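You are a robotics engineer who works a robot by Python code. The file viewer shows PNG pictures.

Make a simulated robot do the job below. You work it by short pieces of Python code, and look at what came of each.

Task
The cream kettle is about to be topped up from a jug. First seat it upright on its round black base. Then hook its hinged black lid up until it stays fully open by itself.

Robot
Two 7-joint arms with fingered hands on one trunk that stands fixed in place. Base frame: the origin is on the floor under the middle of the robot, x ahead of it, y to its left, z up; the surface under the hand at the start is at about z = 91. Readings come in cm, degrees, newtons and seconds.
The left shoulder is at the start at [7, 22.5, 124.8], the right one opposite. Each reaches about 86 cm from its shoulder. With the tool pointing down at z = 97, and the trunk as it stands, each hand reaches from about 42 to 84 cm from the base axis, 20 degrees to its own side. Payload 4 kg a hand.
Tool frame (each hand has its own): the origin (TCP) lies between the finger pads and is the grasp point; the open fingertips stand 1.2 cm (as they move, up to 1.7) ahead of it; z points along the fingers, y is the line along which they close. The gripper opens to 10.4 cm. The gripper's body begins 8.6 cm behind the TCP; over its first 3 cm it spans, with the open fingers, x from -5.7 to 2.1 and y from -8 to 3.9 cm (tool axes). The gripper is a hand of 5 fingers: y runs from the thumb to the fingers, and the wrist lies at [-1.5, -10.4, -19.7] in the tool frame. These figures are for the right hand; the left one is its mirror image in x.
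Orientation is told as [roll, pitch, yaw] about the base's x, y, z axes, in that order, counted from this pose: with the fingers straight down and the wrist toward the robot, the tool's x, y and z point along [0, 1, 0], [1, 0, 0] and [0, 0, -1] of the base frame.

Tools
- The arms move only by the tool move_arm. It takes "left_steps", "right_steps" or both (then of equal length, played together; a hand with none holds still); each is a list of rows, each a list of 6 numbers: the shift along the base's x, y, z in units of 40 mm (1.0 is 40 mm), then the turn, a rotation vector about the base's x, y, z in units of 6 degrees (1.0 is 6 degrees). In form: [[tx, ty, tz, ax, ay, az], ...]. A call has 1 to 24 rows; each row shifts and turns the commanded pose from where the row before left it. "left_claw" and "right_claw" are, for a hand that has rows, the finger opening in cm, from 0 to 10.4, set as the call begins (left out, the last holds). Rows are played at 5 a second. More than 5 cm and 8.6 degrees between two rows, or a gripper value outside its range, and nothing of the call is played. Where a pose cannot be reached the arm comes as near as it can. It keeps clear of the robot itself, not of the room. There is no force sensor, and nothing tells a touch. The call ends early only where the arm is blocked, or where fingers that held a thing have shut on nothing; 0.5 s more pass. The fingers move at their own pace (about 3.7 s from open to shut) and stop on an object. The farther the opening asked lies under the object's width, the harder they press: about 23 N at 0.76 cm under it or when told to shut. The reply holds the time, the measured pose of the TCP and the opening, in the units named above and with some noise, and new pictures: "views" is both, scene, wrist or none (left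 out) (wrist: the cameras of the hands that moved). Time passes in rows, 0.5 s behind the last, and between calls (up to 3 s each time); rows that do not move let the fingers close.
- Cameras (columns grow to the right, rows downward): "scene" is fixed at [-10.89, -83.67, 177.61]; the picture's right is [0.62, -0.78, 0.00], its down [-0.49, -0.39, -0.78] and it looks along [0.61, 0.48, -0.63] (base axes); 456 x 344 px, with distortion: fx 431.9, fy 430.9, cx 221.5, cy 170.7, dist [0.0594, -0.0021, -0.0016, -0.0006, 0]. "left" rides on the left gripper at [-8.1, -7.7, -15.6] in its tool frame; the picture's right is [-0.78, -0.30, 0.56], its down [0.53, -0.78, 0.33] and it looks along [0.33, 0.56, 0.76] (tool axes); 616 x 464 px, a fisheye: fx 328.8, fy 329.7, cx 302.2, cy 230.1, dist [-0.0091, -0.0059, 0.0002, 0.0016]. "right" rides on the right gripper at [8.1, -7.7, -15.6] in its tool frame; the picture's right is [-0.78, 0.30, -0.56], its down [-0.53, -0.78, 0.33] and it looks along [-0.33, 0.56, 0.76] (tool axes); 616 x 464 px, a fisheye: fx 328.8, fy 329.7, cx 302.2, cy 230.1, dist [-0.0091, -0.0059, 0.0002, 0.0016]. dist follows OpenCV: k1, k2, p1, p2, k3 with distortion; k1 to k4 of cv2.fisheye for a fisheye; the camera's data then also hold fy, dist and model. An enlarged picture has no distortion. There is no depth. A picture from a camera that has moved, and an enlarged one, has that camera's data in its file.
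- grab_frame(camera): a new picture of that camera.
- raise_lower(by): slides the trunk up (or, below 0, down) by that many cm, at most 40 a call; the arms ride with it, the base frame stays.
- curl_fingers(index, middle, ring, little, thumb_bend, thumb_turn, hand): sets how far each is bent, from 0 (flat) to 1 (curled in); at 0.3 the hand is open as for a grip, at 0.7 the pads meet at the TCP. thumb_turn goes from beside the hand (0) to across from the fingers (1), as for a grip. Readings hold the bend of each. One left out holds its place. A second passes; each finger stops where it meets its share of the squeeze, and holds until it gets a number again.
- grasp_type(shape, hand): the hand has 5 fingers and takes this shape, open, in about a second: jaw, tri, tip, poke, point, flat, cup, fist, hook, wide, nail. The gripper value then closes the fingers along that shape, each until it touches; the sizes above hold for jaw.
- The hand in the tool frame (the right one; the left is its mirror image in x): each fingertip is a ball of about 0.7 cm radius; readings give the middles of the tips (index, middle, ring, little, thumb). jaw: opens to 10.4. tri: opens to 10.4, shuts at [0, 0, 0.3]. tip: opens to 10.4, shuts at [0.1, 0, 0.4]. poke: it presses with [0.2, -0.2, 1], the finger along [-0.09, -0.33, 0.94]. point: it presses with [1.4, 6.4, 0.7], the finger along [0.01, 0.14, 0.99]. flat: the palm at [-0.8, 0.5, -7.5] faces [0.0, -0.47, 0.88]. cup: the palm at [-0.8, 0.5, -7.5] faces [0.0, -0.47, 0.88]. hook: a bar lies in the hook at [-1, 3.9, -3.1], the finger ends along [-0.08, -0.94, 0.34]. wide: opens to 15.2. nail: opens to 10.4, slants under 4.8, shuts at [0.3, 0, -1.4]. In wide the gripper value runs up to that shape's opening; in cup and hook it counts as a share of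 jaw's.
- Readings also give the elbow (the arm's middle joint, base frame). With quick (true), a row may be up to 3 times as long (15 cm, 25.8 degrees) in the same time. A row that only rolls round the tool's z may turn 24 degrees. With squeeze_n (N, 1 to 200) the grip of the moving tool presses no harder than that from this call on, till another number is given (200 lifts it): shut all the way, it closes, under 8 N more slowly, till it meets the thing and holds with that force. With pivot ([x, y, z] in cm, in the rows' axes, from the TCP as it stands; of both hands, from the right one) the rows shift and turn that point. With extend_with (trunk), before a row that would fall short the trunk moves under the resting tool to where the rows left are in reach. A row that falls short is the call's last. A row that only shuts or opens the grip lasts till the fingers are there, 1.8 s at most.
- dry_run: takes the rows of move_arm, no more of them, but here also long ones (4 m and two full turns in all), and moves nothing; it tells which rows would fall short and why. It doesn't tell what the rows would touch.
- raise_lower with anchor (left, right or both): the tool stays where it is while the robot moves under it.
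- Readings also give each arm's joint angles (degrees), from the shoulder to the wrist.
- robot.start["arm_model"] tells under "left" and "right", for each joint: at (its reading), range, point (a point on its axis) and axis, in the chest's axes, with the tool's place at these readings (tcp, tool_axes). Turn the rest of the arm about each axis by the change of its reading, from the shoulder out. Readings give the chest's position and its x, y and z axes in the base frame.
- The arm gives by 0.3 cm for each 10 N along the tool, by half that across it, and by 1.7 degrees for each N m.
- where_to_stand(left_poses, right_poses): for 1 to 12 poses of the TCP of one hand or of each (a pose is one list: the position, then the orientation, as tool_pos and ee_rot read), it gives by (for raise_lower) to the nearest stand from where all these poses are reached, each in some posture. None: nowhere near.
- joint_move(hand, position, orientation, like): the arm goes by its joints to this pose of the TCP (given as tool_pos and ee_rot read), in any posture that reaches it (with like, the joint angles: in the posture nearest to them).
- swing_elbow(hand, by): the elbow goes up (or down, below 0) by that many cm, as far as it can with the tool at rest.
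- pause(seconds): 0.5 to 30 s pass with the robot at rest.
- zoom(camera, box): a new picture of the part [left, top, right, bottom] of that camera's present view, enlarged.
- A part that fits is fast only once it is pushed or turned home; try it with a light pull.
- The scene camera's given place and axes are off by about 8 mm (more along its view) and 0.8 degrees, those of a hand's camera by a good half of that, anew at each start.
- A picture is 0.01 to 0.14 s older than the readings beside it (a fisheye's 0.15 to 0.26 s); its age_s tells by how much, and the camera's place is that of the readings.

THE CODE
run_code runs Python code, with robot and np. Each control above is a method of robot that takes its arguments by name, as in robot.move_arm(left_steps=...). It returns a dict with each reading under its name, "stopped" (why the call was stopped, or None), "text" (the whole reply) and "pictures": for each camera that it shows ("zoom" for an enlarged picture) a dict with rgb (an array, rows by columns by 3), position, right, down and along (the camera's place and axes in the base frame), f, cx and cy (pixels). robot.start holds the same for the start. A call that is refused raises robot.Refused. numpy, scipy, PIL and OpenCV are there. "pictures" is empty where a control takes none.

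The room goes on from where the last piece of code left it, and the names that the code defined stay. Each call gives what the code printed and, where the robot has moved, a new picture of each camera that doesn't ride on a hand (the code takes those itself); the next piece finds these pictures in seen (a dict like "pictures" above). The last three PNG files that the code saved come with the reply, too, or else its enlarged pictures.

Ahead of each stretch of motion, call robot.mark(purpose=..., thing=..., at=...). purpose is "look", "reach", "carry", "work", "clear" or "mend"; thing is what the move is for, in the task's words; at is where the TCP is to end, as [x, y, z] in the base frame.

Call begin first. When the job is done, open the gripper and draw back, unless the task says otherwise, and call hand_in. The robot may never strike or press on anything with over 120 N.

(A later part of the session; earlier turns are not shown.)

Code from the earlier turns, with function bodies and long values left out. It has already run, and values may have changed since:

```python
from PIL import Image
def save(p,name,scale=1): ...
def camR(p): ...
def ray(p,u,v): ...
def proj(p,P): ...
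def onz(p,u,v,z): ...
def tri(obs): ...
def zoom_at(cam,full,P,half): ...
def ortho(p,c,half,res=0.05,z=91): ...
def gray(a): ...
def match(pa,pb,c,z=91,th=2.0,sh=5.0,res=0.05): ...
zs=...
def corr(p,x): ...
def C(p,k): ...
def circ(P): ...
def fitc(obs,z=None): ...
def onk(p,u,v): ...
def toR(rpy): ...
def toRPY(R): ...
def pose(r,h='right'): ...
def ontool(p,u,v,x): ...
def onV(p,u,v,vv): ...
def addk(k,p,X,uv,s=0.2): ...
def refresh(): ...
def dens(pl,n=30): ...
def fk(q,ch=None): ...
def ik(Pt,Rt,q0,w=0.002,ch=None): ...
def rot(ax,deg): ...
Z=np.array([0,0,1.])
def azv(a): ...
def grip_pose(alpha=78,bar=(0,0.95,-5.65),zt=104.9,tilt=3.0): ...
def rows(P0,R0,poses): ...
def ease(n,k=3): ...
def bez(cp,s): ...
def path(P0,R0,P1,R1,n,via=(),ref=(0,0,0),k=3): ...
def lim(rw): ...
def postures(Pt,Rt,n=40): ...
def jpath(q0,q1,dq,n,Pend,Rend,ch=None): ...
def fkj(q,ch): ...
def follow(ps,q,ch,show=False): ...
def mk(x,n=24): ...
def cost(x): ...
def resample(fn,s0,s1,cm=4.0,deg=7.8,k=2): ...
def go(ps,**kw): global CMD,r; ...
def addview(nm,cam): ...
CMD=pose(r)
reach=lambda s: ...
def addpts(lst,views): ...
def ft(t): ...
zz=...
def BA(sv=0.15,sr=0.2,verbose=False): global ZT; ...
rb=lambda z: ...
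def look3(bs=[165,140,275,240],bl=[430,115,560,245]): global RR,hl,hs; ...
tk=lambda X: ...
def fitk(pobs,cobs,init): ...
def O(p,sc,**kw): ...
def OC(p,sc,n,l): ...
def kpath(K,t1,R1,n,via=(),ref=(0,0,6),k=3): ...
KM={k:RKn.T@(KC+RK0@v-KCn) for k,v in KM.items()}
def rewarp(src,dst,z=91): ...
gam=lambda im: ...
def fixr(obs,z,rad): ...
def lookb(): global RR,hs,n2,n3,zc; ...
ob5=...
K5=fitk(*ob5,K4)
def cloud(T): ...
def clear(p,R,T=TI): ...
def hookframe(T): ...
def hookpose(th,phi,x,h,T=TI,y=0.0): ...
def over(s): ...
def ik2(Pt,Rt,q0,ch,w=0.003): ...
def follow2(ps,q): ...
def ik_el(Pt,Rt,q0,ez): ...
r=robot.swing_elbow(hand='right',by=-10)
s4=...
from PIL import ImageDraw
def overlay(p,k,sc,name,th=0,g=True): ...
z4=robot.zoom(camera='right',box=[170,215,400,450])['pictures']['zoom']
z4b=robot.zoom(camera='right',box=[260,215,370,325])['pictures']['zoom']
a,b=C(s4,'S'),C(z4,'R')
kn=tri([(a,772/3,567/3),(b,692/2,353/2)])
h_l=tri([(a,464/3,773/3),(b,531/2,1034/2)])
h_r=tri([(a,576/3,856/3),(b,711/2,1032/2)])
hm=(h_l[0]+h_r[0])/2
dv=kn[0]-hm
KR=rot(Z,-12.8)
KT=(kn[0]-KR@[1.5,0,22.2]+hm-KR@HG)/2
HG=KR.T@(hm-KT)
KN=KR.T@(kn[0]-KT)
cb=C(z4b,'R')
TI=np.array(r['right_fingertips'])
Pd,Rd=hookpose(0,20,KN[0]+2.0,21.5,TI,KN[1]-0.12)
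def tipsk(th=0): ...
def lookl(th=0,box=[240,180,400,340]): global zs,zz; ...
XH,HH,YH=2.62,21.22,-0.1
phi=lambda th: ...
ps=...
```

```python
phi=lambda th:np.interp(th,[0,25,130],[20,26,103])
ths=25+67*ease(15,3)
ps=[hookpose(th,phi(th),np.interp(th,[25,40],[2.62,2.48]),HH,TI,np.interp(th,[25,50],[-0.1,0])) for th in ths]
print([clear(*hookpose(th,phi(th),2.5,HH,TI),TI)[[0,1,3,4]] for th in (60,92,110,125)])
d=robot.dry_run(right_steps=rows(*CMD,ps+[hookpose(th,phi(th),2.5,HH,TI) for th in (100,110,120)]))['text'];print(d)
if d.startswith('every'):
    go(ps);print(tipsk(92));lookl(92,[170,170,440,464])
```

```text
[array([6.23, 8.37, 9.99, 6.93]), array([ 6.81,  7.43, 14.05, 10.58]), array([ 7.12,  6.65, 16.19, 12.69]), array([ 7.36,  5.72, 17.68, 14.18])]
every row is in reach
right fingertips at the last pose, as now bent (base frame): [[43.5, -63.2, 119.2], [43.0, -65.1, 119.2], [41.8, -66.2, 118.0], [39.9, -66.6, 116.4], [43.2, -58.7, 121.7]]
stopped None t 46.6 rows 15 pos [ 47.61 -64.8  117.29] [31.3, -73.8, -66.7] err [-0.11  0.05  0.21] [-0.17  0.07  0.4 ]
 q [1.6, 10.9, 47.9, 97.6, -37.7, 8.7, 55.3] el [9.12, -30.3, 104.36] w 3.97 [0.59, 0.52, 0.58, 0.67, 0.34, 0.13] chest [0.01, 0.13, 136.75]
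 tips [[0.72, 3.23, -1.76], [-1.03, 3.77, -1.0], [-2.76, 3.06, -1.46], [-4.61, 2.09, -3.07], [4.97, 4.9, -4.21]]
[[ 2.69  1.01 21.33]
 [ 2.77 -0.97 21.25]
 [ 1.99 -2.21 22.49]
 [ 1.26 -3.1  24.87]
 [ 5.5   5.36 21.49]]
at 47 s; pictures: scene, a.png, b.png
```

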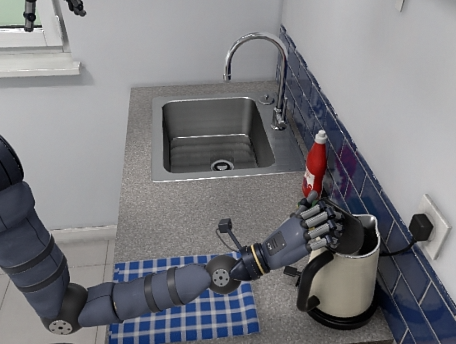

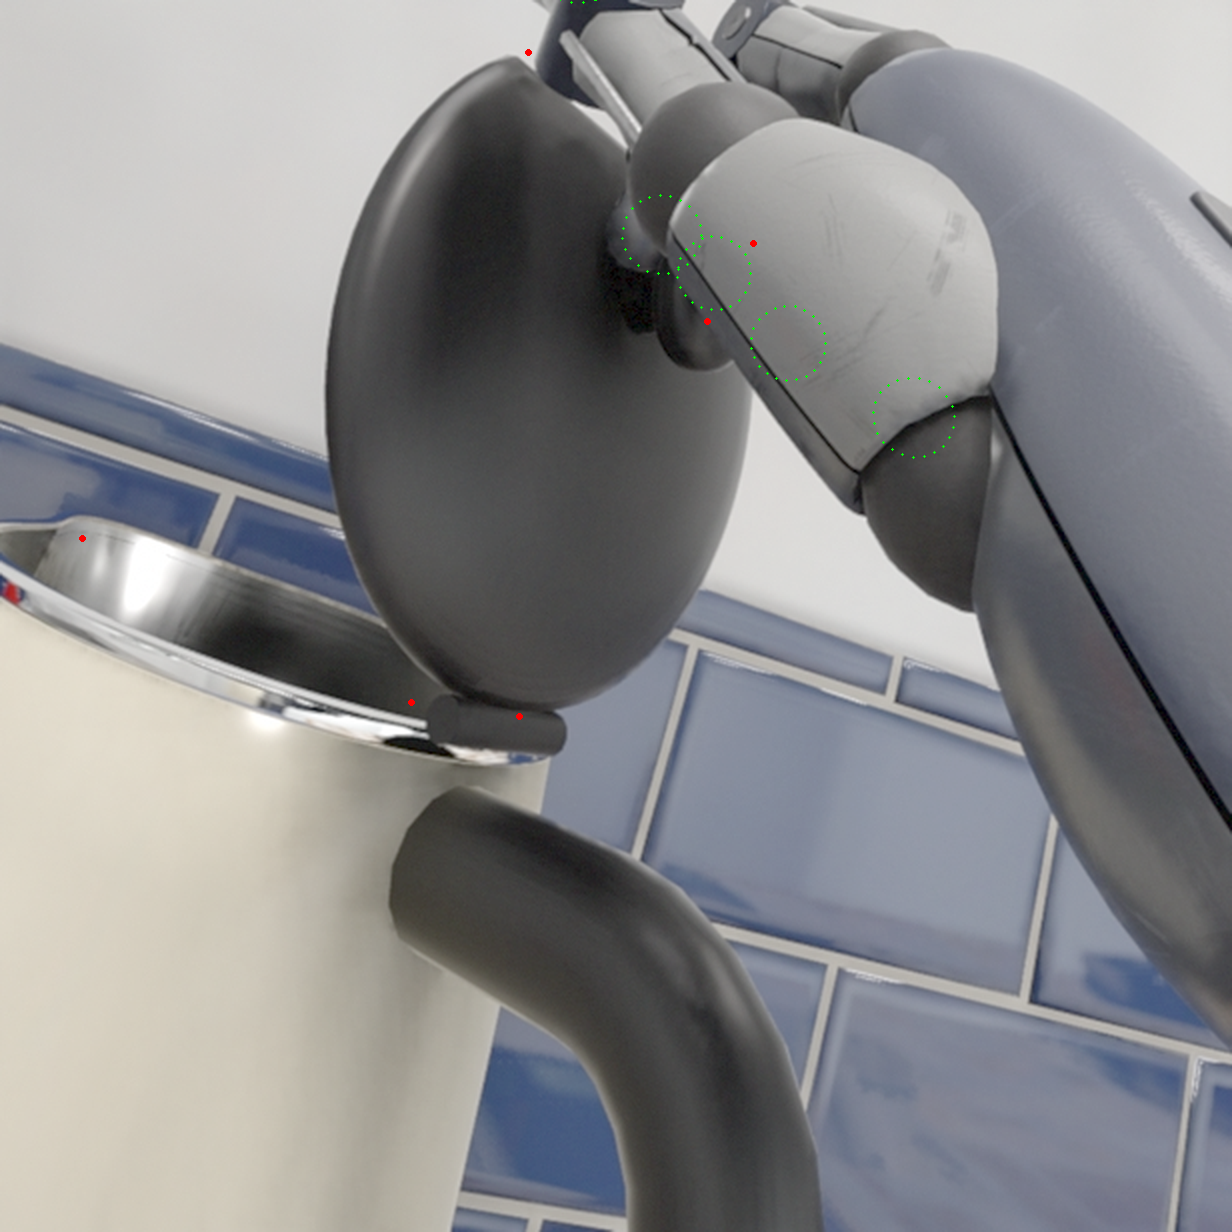

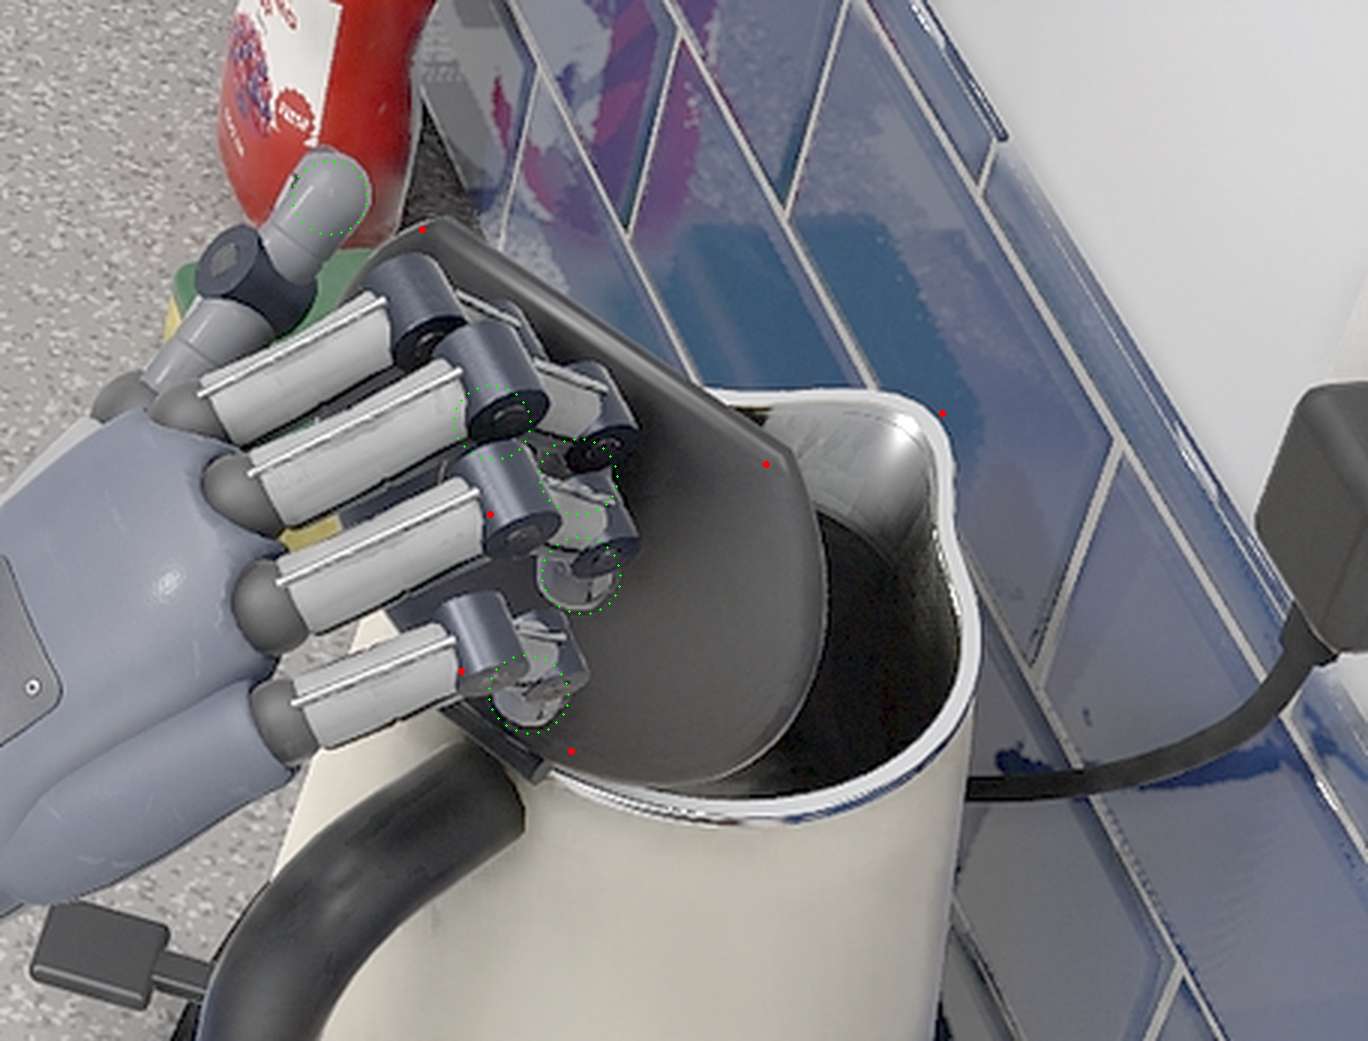

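```python
a,b=C(zs,'S'),C(zz,'R')
h_l=tri([(a,443/3,708/3),(b,443/2,718/2)]);h_r=tri([(a,543/3,769/3),(b,555/2,733/2)]);cl=tri([(a,437/3,220/3),(b,515/2,57/2)])
for X,e in (h_l,h_r,cl): print(KR.T@(X-KT),e)
hk=KR.T@(h_r[0]-KT);ck=KR.T@(cl[0]-KT)
o,d=ray(a,787/3,450/3);o=KR.T@(o-KT);d=KR.T@d;cr_=o+d*(-3.95-o[1])/d[1];print(cr_)
for c_ in (ck,cr_): print('lid world angle',np.degrees(np.arctan2(c_[2]-hk[2],c_[0]-hk[0])))
print('lean',np.degrees((HG[0]-hk[0])/19.9))
n3=robot.zoom(camera='left',box=[556,95,616,170])['pictures']['zoom'];hs=robot.zoom(camera='scene',box=[265,200,425,340])['pictures']['zoom'];RR=robot.grab_frame(camera='right')['pictures']['right']
Image.fromarray(gam(hs['rgb'])).resize((1368,1041),Image.LANCZOS).save('a.png');Image.fromarray(gam(n3['rgb'])).resize((924,924),Image.LANCZOS).save('b.png');save(RR,'c.png',2)
```

```text
[-6.73  1.25 19.81] [0.18 0.18]
[-6.82 -1.31 20.03] [0.03 0.03]
[-5.96  4.21 30.4 ] [0.04 0.04]
[-5.94 -3.95 30.63]
lid world angle 85.24856102425659
lid world angle 85.29628820167028
lean 2.4237520159625663
at 47 s; pictures: a.png, b.png, c.png
```

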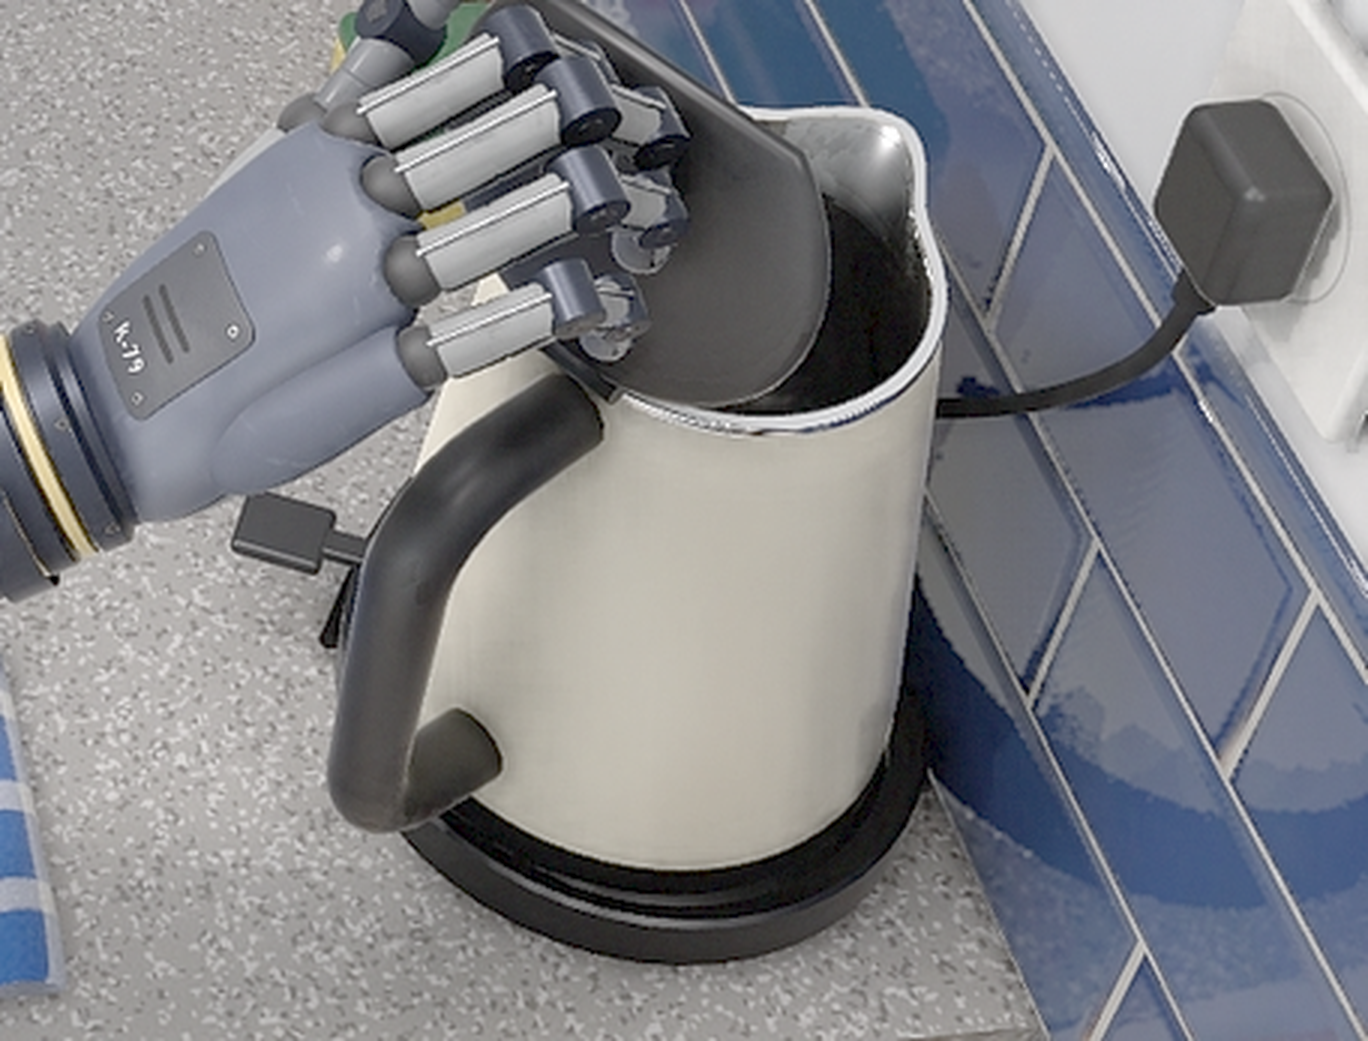

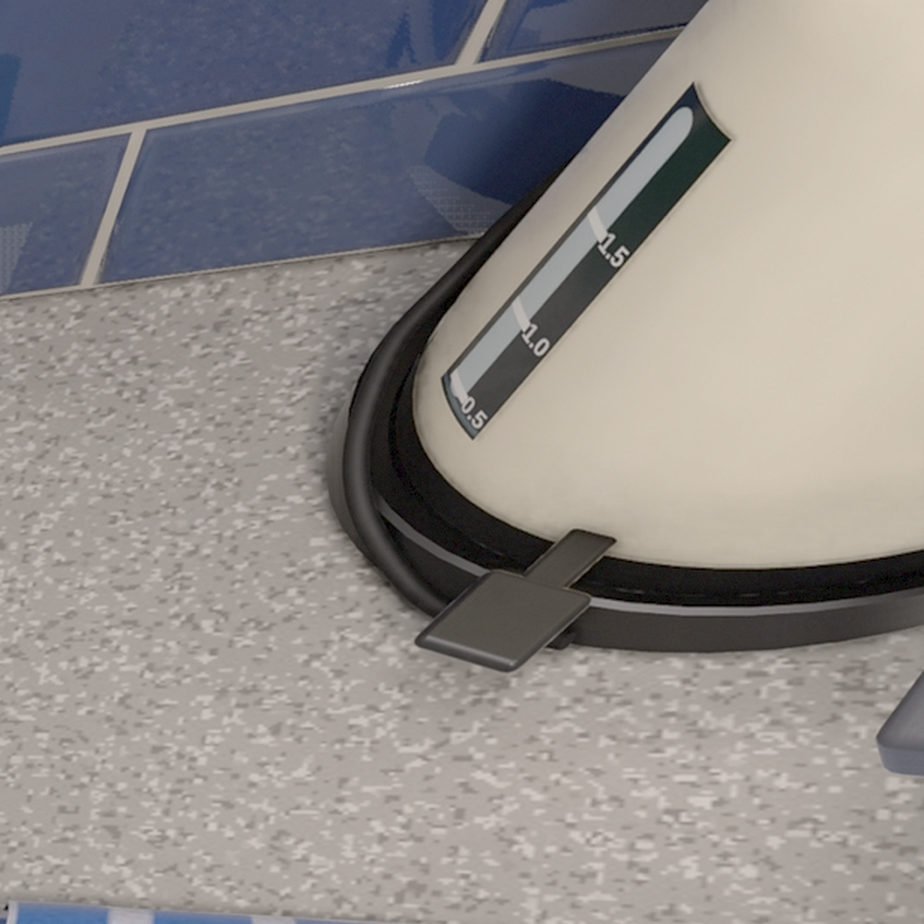

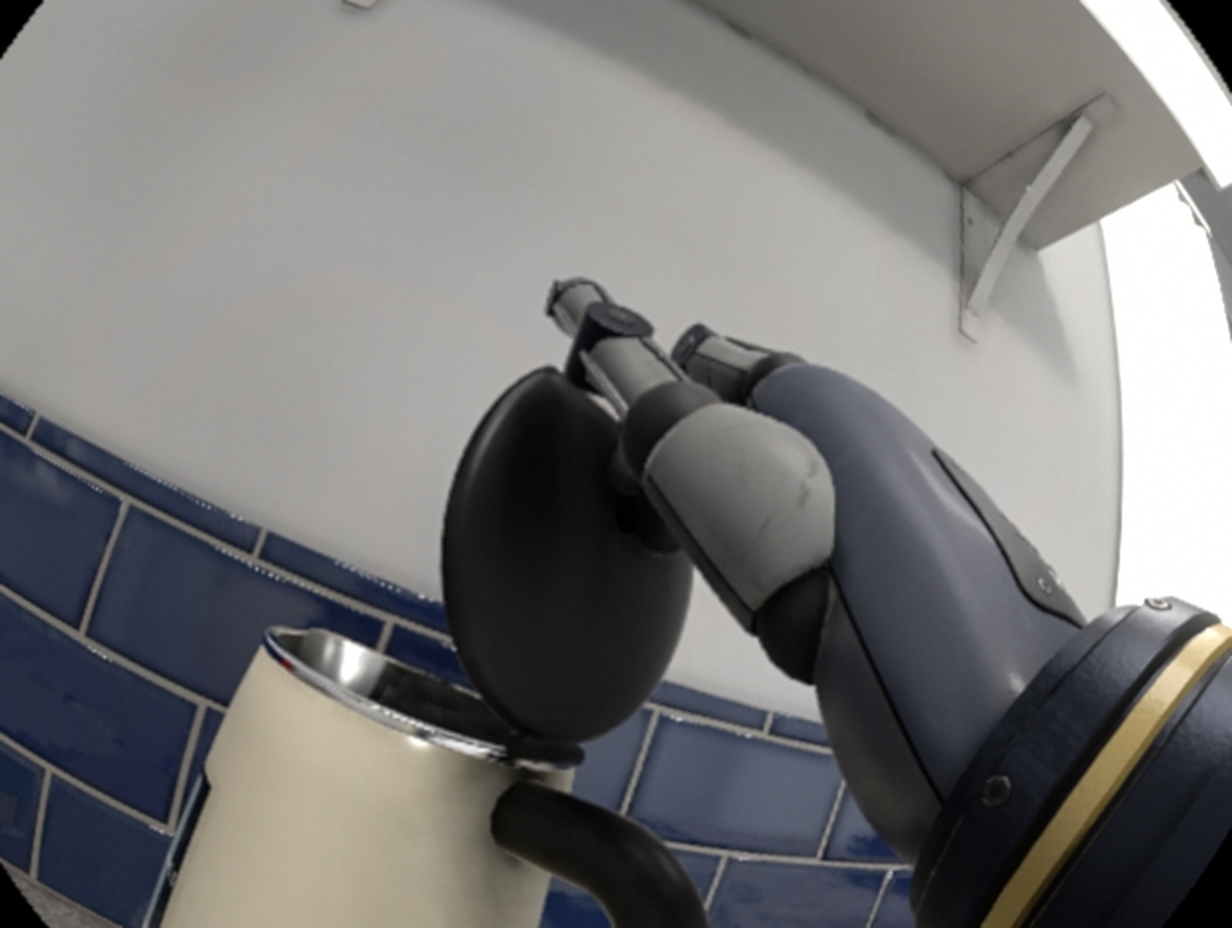

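```python
robot.mark(purpose='clear',thing='hinged black lid',at=[float(v) for v in hookpose(84.5,phi(92),3.9,HH,TI,0)[0]])
ps=[hookpose(92-8*s,phi(92),2.48+0.12*s,HH,TI,0) for s in ease(5,2)]
go(ps);print(tipsk(83));lookl(83,[170,170,440,464])
```

```text
stopped None t 48.4 rows 5 pos [ 48.87 -64.93 117.52] [32.3, -73.8, -67.8] err [-0.02  0.18  0.18] [-0.07 -0.19  0.26]
 q [3.7, 11.5, 47.2, 95.9, -37.8, 8.6, 54.5] el [10.2, -30.31, 104.88] w 3.97 [0.6, 0.53, 0.58, 0.67, 0.34, 0.13] chest [0.03, 0.01, 136.8]
 tips [[0.72, 3.23, -1.76], [-0.97, 3.66, -1.05], [-2.76, 3.06, -1.46], [-4.61, 2.09, -3.07], [4.97, 4.9, -4.21]]
[[ 2.74  1.15 21.46]
 [ 2.74 -0.73 21.42]
 [ 1.86 -2.06 22.5 ]
 [ 0.75 -2.94 24.73]
 [ 5.51  5.5  22.06]]
at 48 s; pictures: scene, a.png, b.png
```

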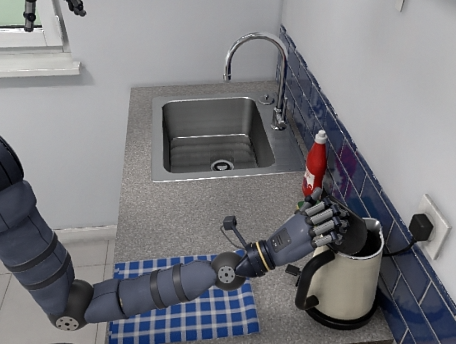

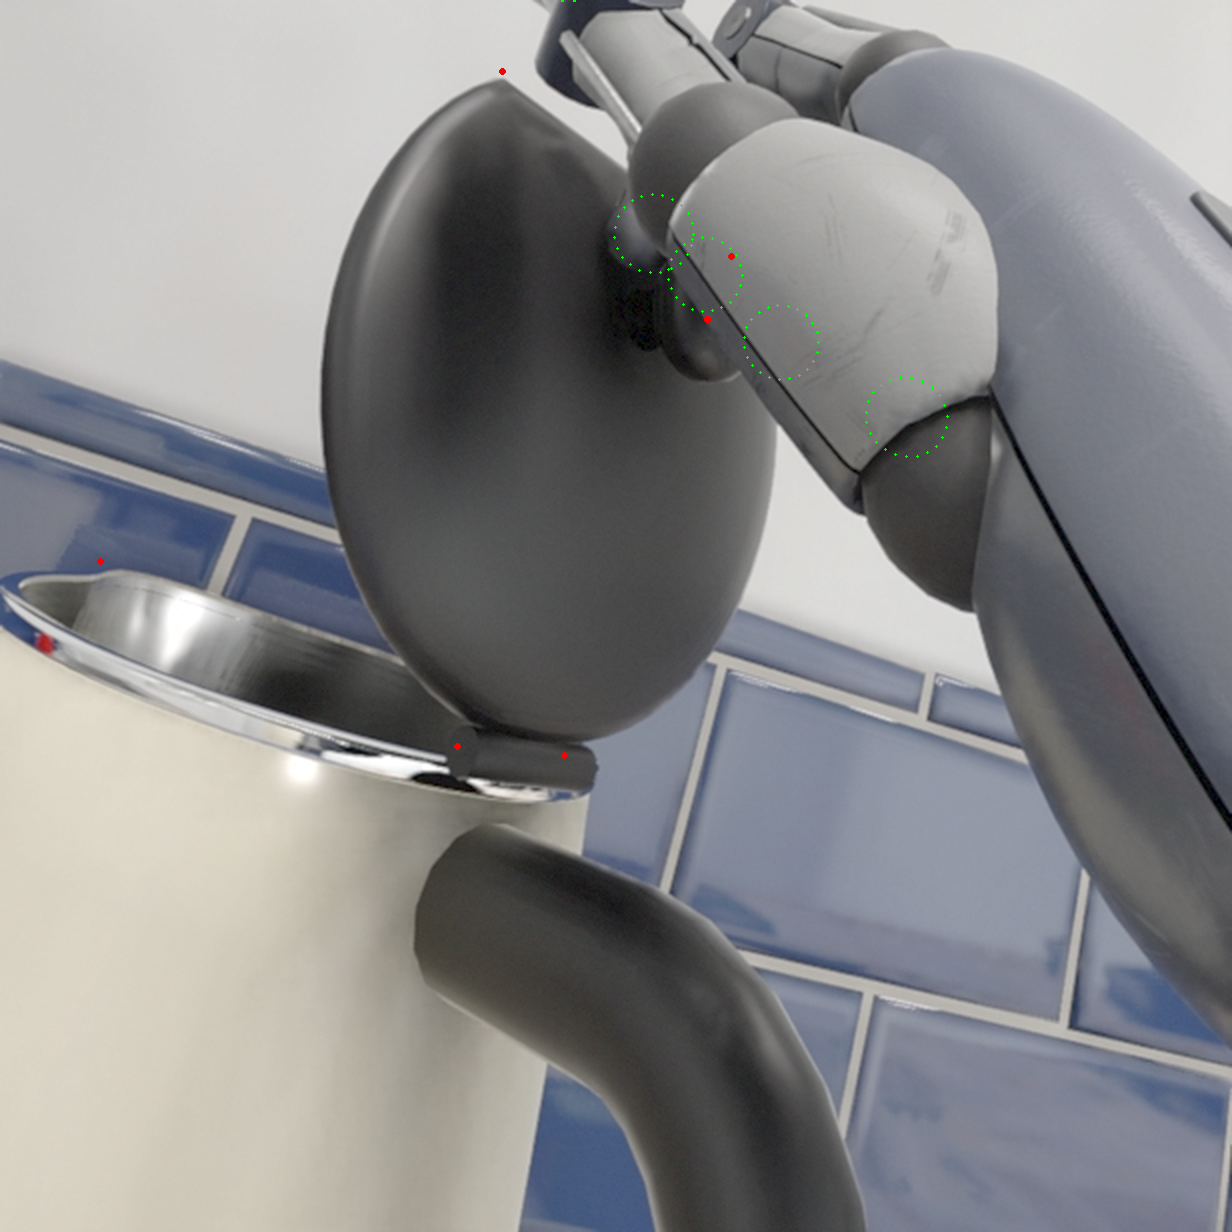

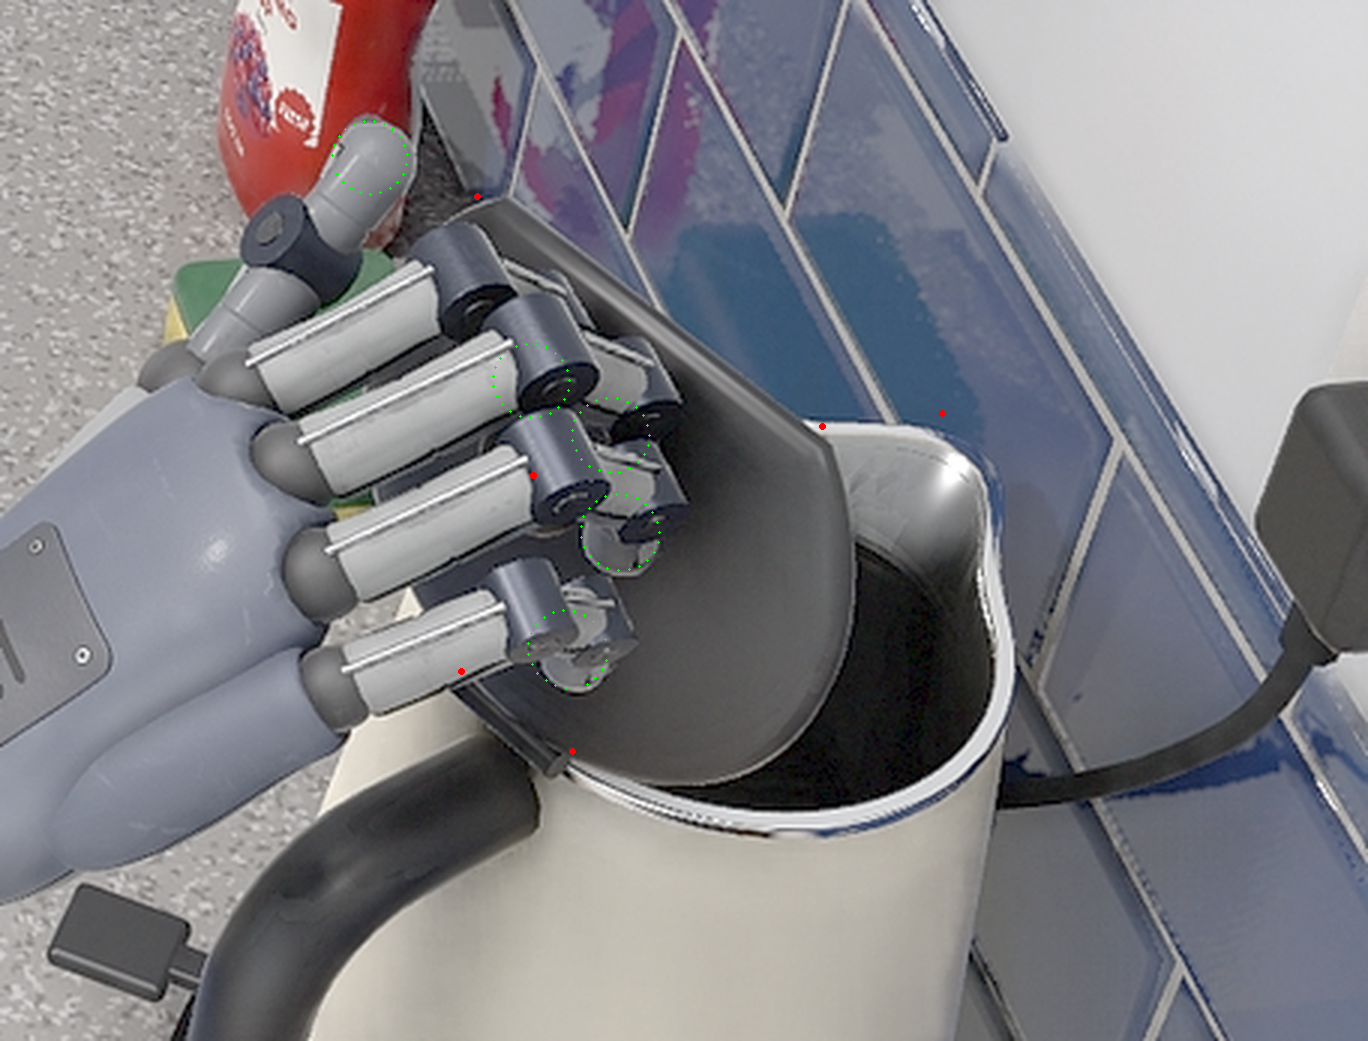

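```python
a,b=C(zs,'S'),C(zz,'R')
h_r=tri([(a,560/3,766/3),(b,586/2,767/2)]);cl=tri([(a,503/3,197/3),(b,501/2,80/2)])
for X,e in (h_r,cl): print(KR.T@(X-KT),e)
n3=robot.zoom(camera='left',box=[556,95,616,170])['pictures']['zoom'];hs=robot.zoom(camera='scene',box=[265,200,425,340])['pictures']['zoom'];RR=robot.grab_frame(camera='right')['pictures']['right']
Image.fromarray(gam(hs['rgb'])).resize((1368,1041),Image.LANCZOS).save('a.png');Image.fromarray(gam(n3['rgb'])).resize((924,924),Image.LANCZOS).save('b.png')
K6=fitk(O(a,3,hr=(560,766),lever=(121,938))+O(b,2,hr=(586,767),hl=(462,752)),OC(a,3,'rim',[(640,810),(720,832),(800,838),(900,822),(975,778)])+OC(b,2,'rim',[(40,658),(150,712),(300,760),(400,786),(540,802)]),(KT,KR))
ck=K6[1].T@(cl[0]-K6[0]);print(ck,np.degrees(np.arctan2(ck[2]-19.9,ck[0]+5.92)))
p,R=pose(r);W=p+np.array(r['right_fingertips'])@R.T;print(((W-K6[0])@K6[1]-HG)@rot([0,1,0],-82)+HG)
```

```text
[-6.39 -1.42 19.96] [0.01 0.01]
[-4.36  3.93 30.36] [0.01 0.01]
kettle [ 53.7  -67.42  92.28] ypr [-18.32   0.41  -0.59] tilt 0.7 lowest 92.18 rms 0.081 max 0.16
[-4.61  3.96 30.48] 82.96453502879353
[[ 2.79  1.01 21.59]
 [ 2.8  -0.86 21.37]
 [ 1.89 -2.29 22.29]
 [ 0.73 -3.38 24.4 ]
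 [ 5.52  5.28 22.67]]
at 48 s; pictures: a.png, b.png
```

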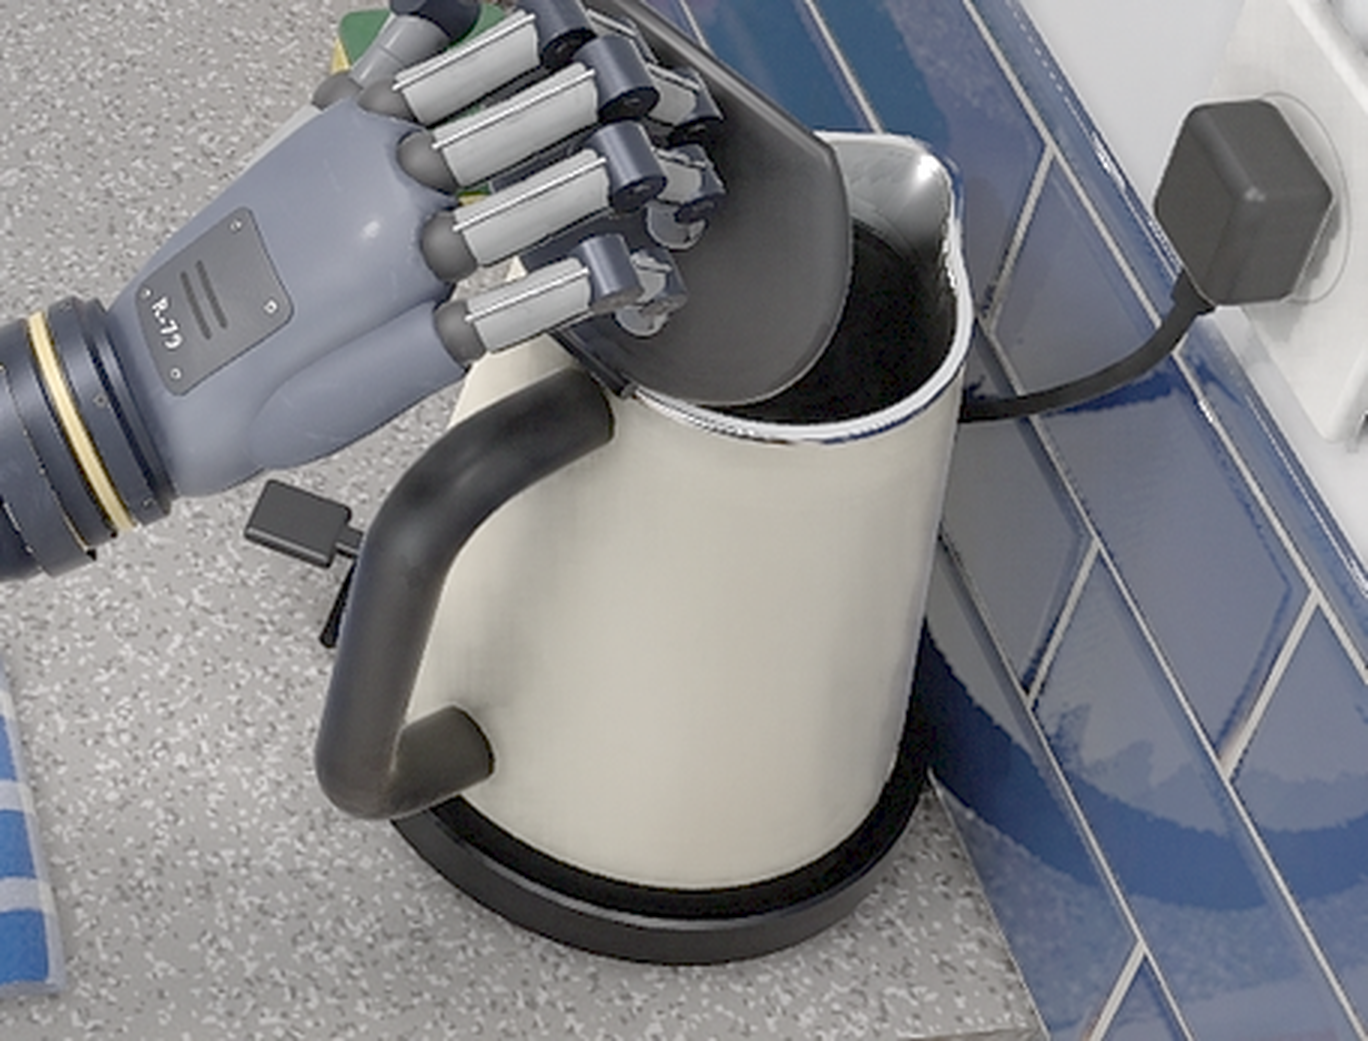

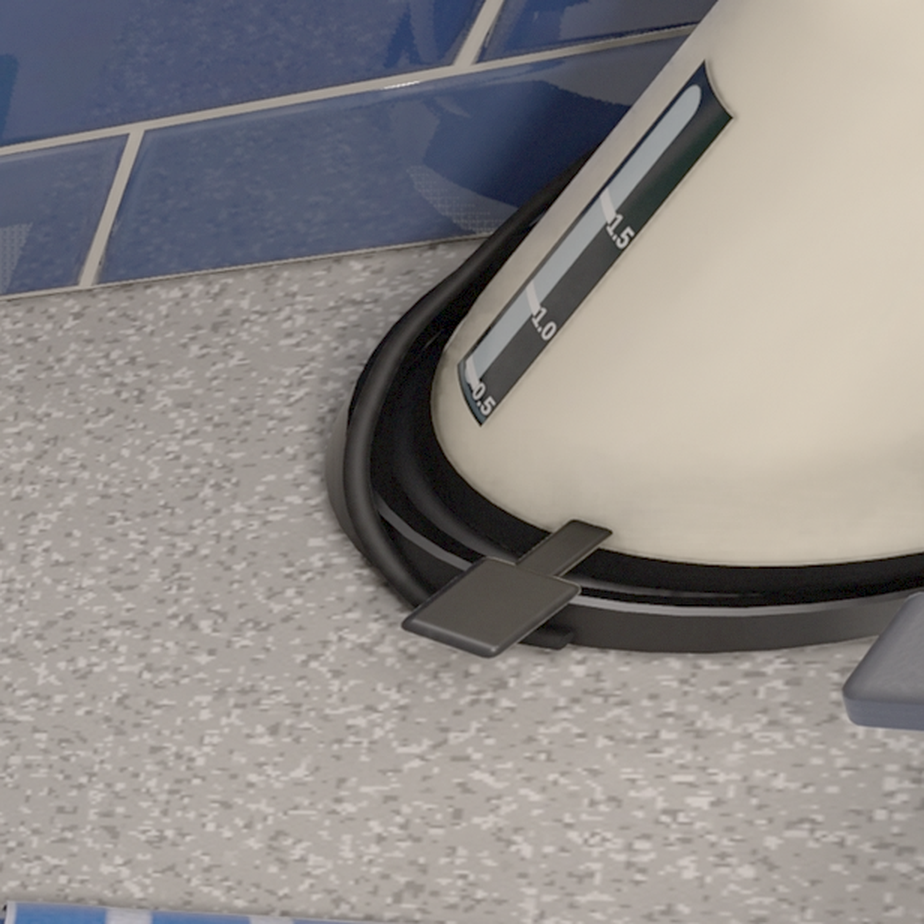

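```python
Pc,Rc=CMD;rad=KR@[np.cos(np.radians(87)),0,np.sin(np.radians(87))];back=KR@[-1,0,0]
P1=Pc+2.2*rad+4.5*back
robot.mark(purpose='clear',thing='hinged black lid',at=[float(v) for v in P1])
ps=path(Pc,Rc,P1,Rc,9,via=[Pc+1.2*rad,Pc+2.2*rad+0.3*back],k=3)
go(ps);lookl(83,[120,150,440,464])
n3=robot.zoom(camera='left',box=[556,95,616,170])['pictures']['zoom'];hs=robot.zoom(camera='scene',box=[265,190,425,340])['pictures']['zoom']
Image.fromarray(gam(hs['rgb'])).resize((1368,1041),Image.LANCZOS).save('b.png');Image.fromarray(gam(n3['rgb'])).resize((924,924),Image.LANCZOS).save('c.png')
```

```text
stopped None t 51.4 rows 9 pos [ 44.66 -63.98 119.7 ] [32.1, -73.8, -67.5] err [0.05 0.16 0.16] [-0.09 -0.14  0.36]
 q [-5.2, 12.5, 47.6, 105.4, -34.5, 3.4, 57.9] el [5.31, -30.77, 104.94] w 3.97 [0.6, 0.52, 0.58, 0.67, 0.34, 0.13] chest [0.05, 0.02, 136.8]
 tips [[0.72, 3.23, -1.76], [-0.96, 3.69, -1.0], [-2.76, 3.06, -1.46], [-4.61, 2.09, -3.07], [4.97, 4.9, -4.21]]
at 51 s; pictures: scene, a.png, b.png, c.png
```

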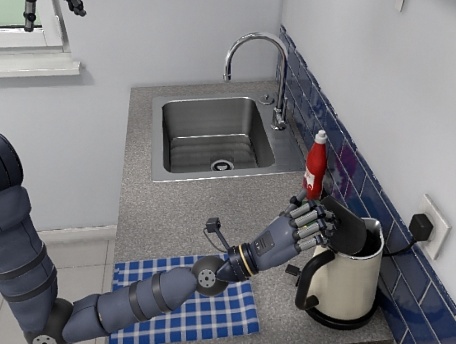

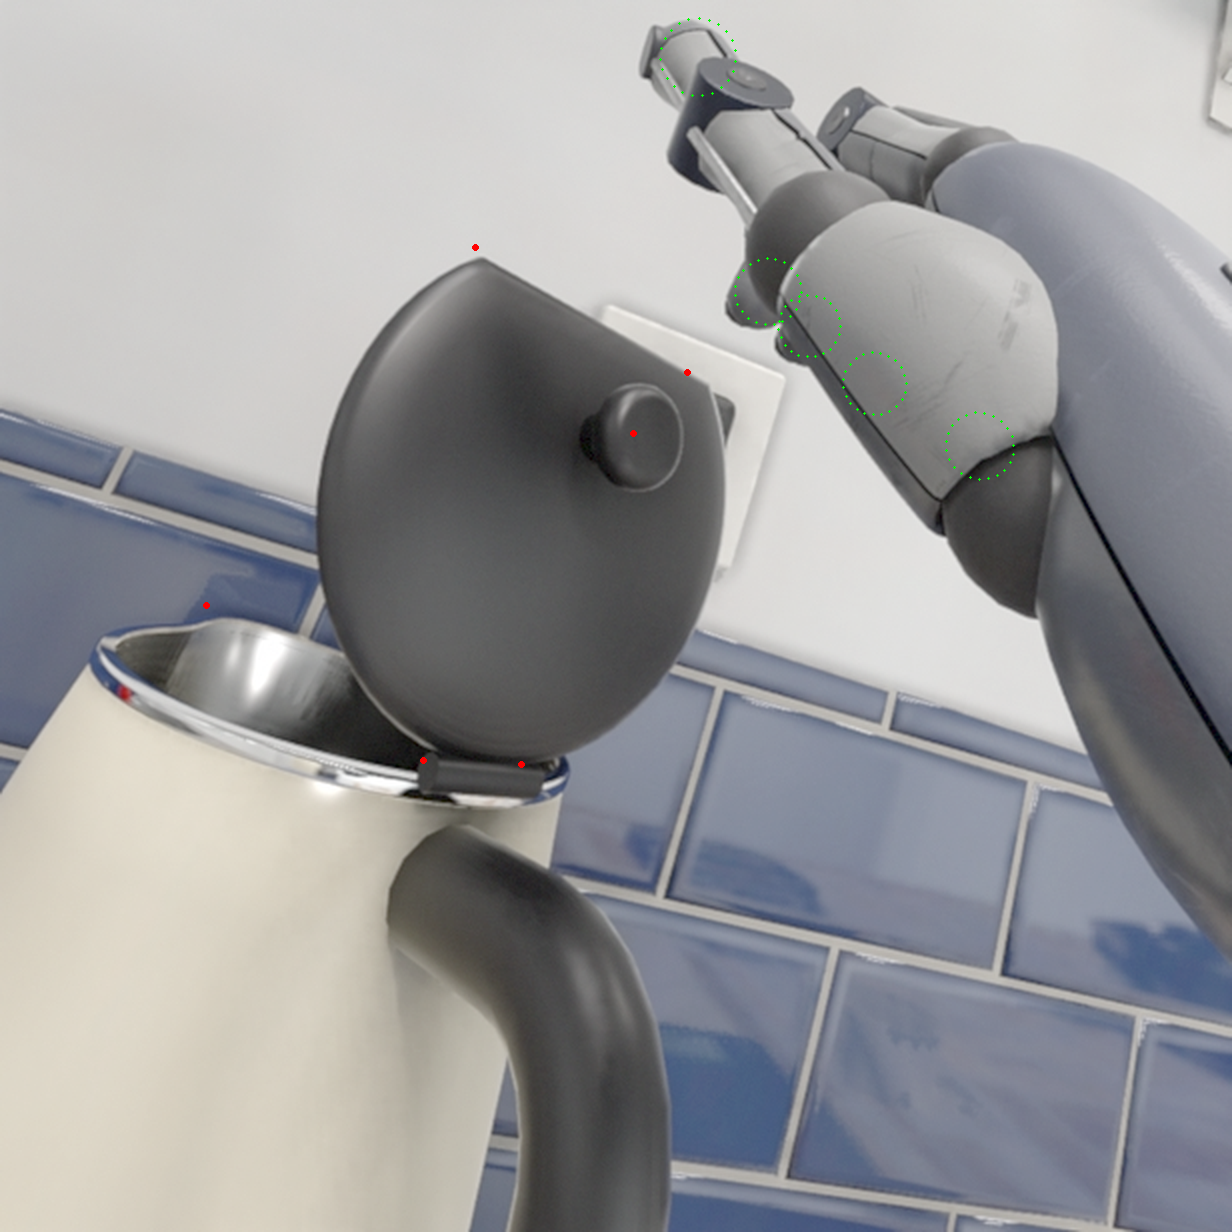

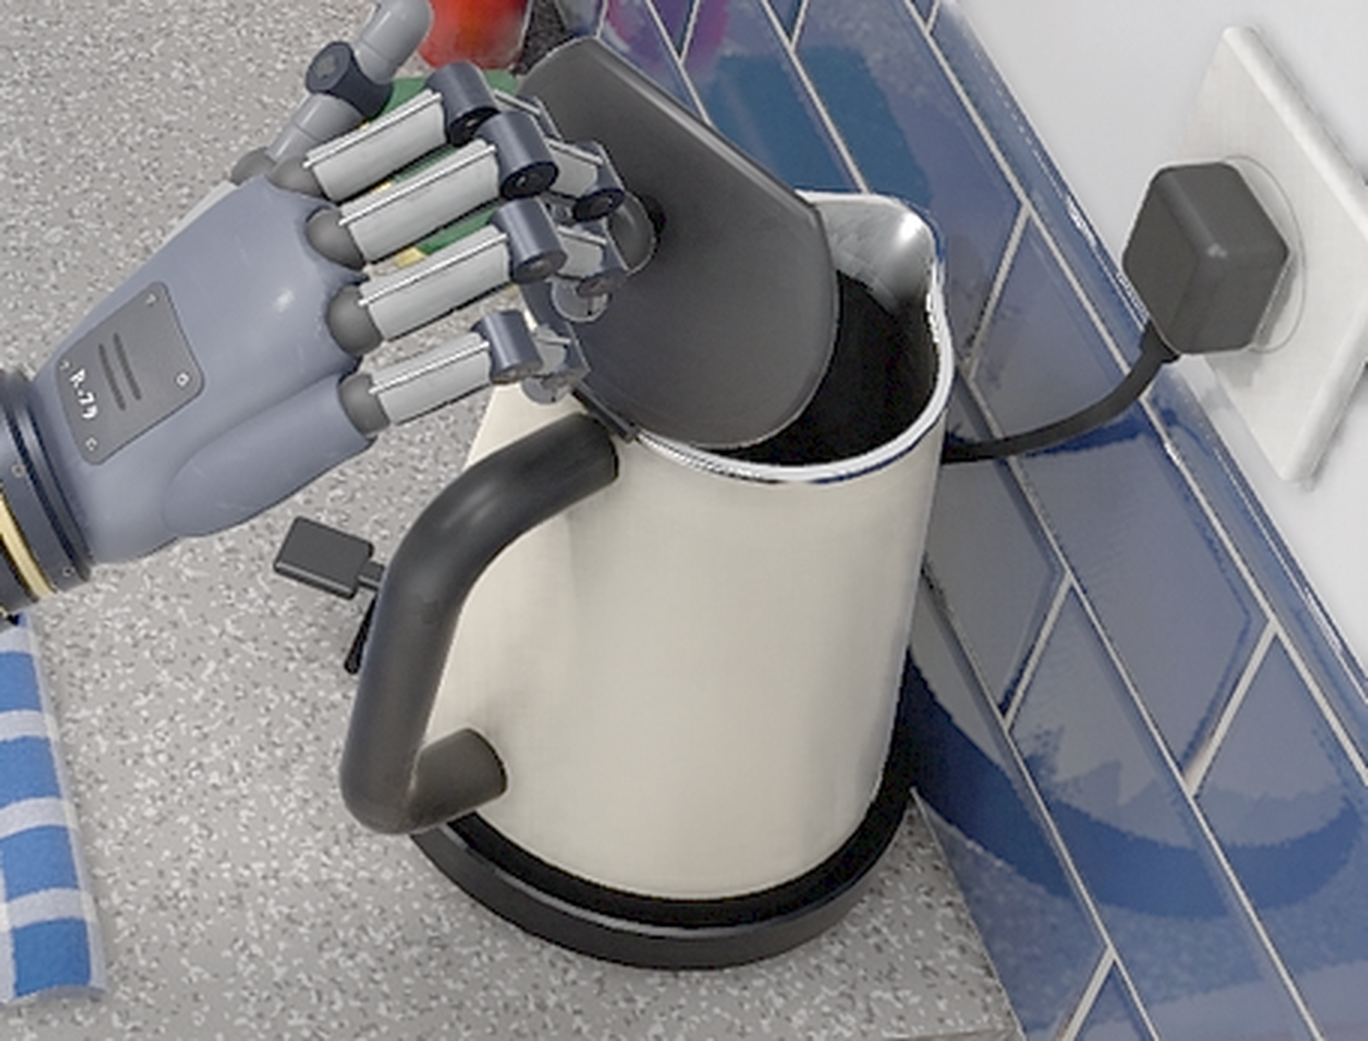

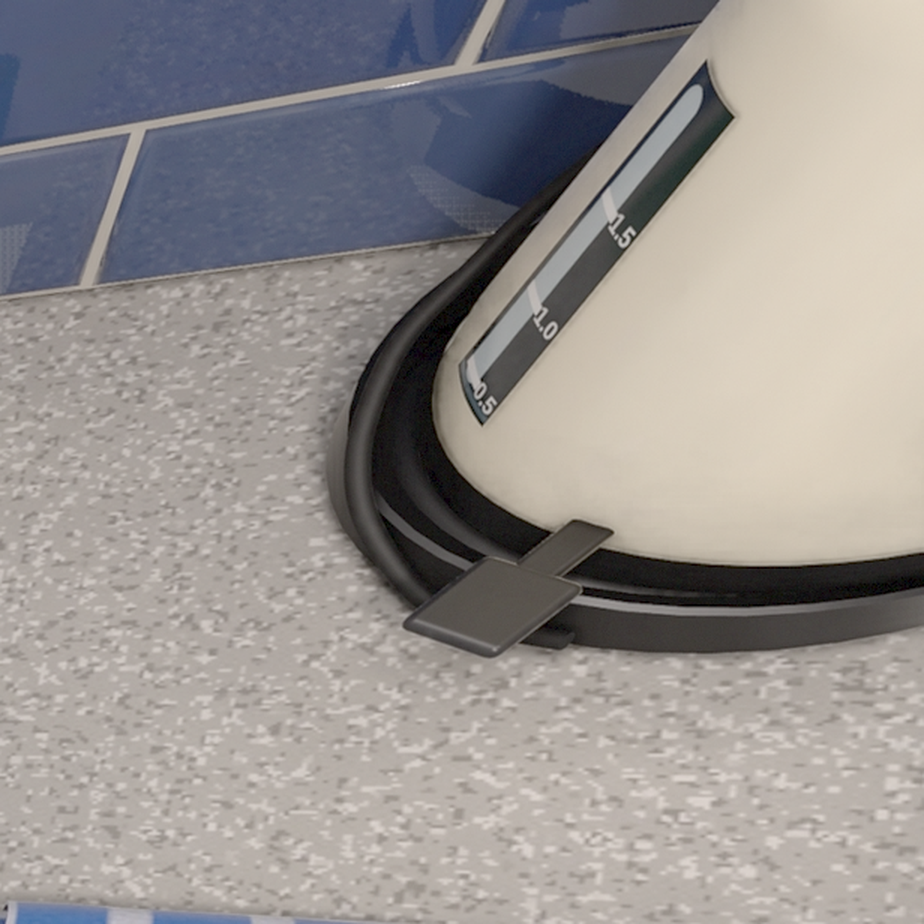

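```python
a,b,c=C(hs,'S'),C(n3,'L1'),C(zz,'R')
ob7=(O(a,3,hr=(633,434),hl=(569,390),lever=(324,557))+O(b,1.5,lever=(493,606))+O(c,2,hl=(429,775),hr=(535,780)),
 OC(a,3,'band',[(490,824),(550,866),(630,894),(710,899),(780,884),(845,841)])+OC(b,1.5,'band',[(433,405),(460,470),(540,522),(660,555),(790,566),(915,553)])+OC(a,3,'rim',[(700,470),(800,487),(900,466)])+OC(c,2,'rim',[(95,677),(180,740),(300,783),(400,800),(500,808)]))
K7=fitk(*ob7,K6);K5=fitk(*ob5,K5)
print('band now',fixr([o[1:] for o in ob7[1][:12]],94.05,7.7)[0],'before',fixr([o[1:] for o in ob5[1][:12]],94.05,7.7)[0])
print(fitc([o[1:] for o in ob7[1][:12]]),fitc([o[1:] for o in ob5[1][:12]]))
nb3=[(a,u/3,v/3) for u,v in [(430,855),(500,918),(590,958),(690,970),(780,954),(850,907)]]+[(b,u/1.5,v/1.5) for u,v in [(328,480),(610,650),(700,653),(800,648),(915,633)]]
print('base',fixr(nb3,ZT,8.95))
for nm,ua,uc in (('cl',(592,37),(483,258)),('cr',(820,211),(710,385))):
    X,e=tri([(a,ua[0]/3,ua[1]/3),(c,uc[0]/2,uc[1]/2)]);k=K7[1].T@(X-K7[0]);print(nm,k,e,np.degrees(np.arctan2(k[2]-19.9,k[0]+5.92)))
n2=robot.zoom(camera='scene',box=[300,280,384,336])['pictures']['zoom'];g2=lambda im:(255*(im/255.)**0.4).astype(np.uint8)
Image.fromarray(g2(n2['rgb'])).resize((1368,1041),Image.LANCZOS).save('a.png')
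n5=robot.zoom(camera='left',box=[580,125,616,161])['pictures']['zoom'];Image.fromarray(g2(n5['rgb'])).resize((1100,1100),Image.LANCZOS).save('b.png')
```

```text
kettle [ 54.   -67.37  92.13] ypr [-17.15  -0.1   -0.16] tilt 0.2 lowest 92.10 rms 0.127 max 0.33
kettle [ 54.09 -67.06  92.51] ypr [-12.77  -0.04  -0.48] tilt 0.5 lowest 92.44 rms 0.086 max 0.24
band now [ 53.86 -67.23] before [ 54.21 -67.01]
((array([ 54.05, -67.31]), np.float64(7.991814010449708), np.float64(0.0786752011184342)), np.float64(94.1999999999997)) ((array([ 54.1 , -66.95]), np.float64(7.908294652654797), np.float64(0.02903326282998688)), np.float64(94.49999999999969))
base (array([ 54.44, -67.01]), array([-0.11,  0.06,  0.08,  0.04,  0.08,  0.05,  0.26,  0.03, -0.05, -0.04,  0.11]))
cl [-4.62  4.07 30.58] [0.04 0.04] 83.06851479335101
cr [-4.71 -4.13 30.57] [0.11 0.11] 83.55379045703367
at 51 s; pictures: a.png, b.png
```

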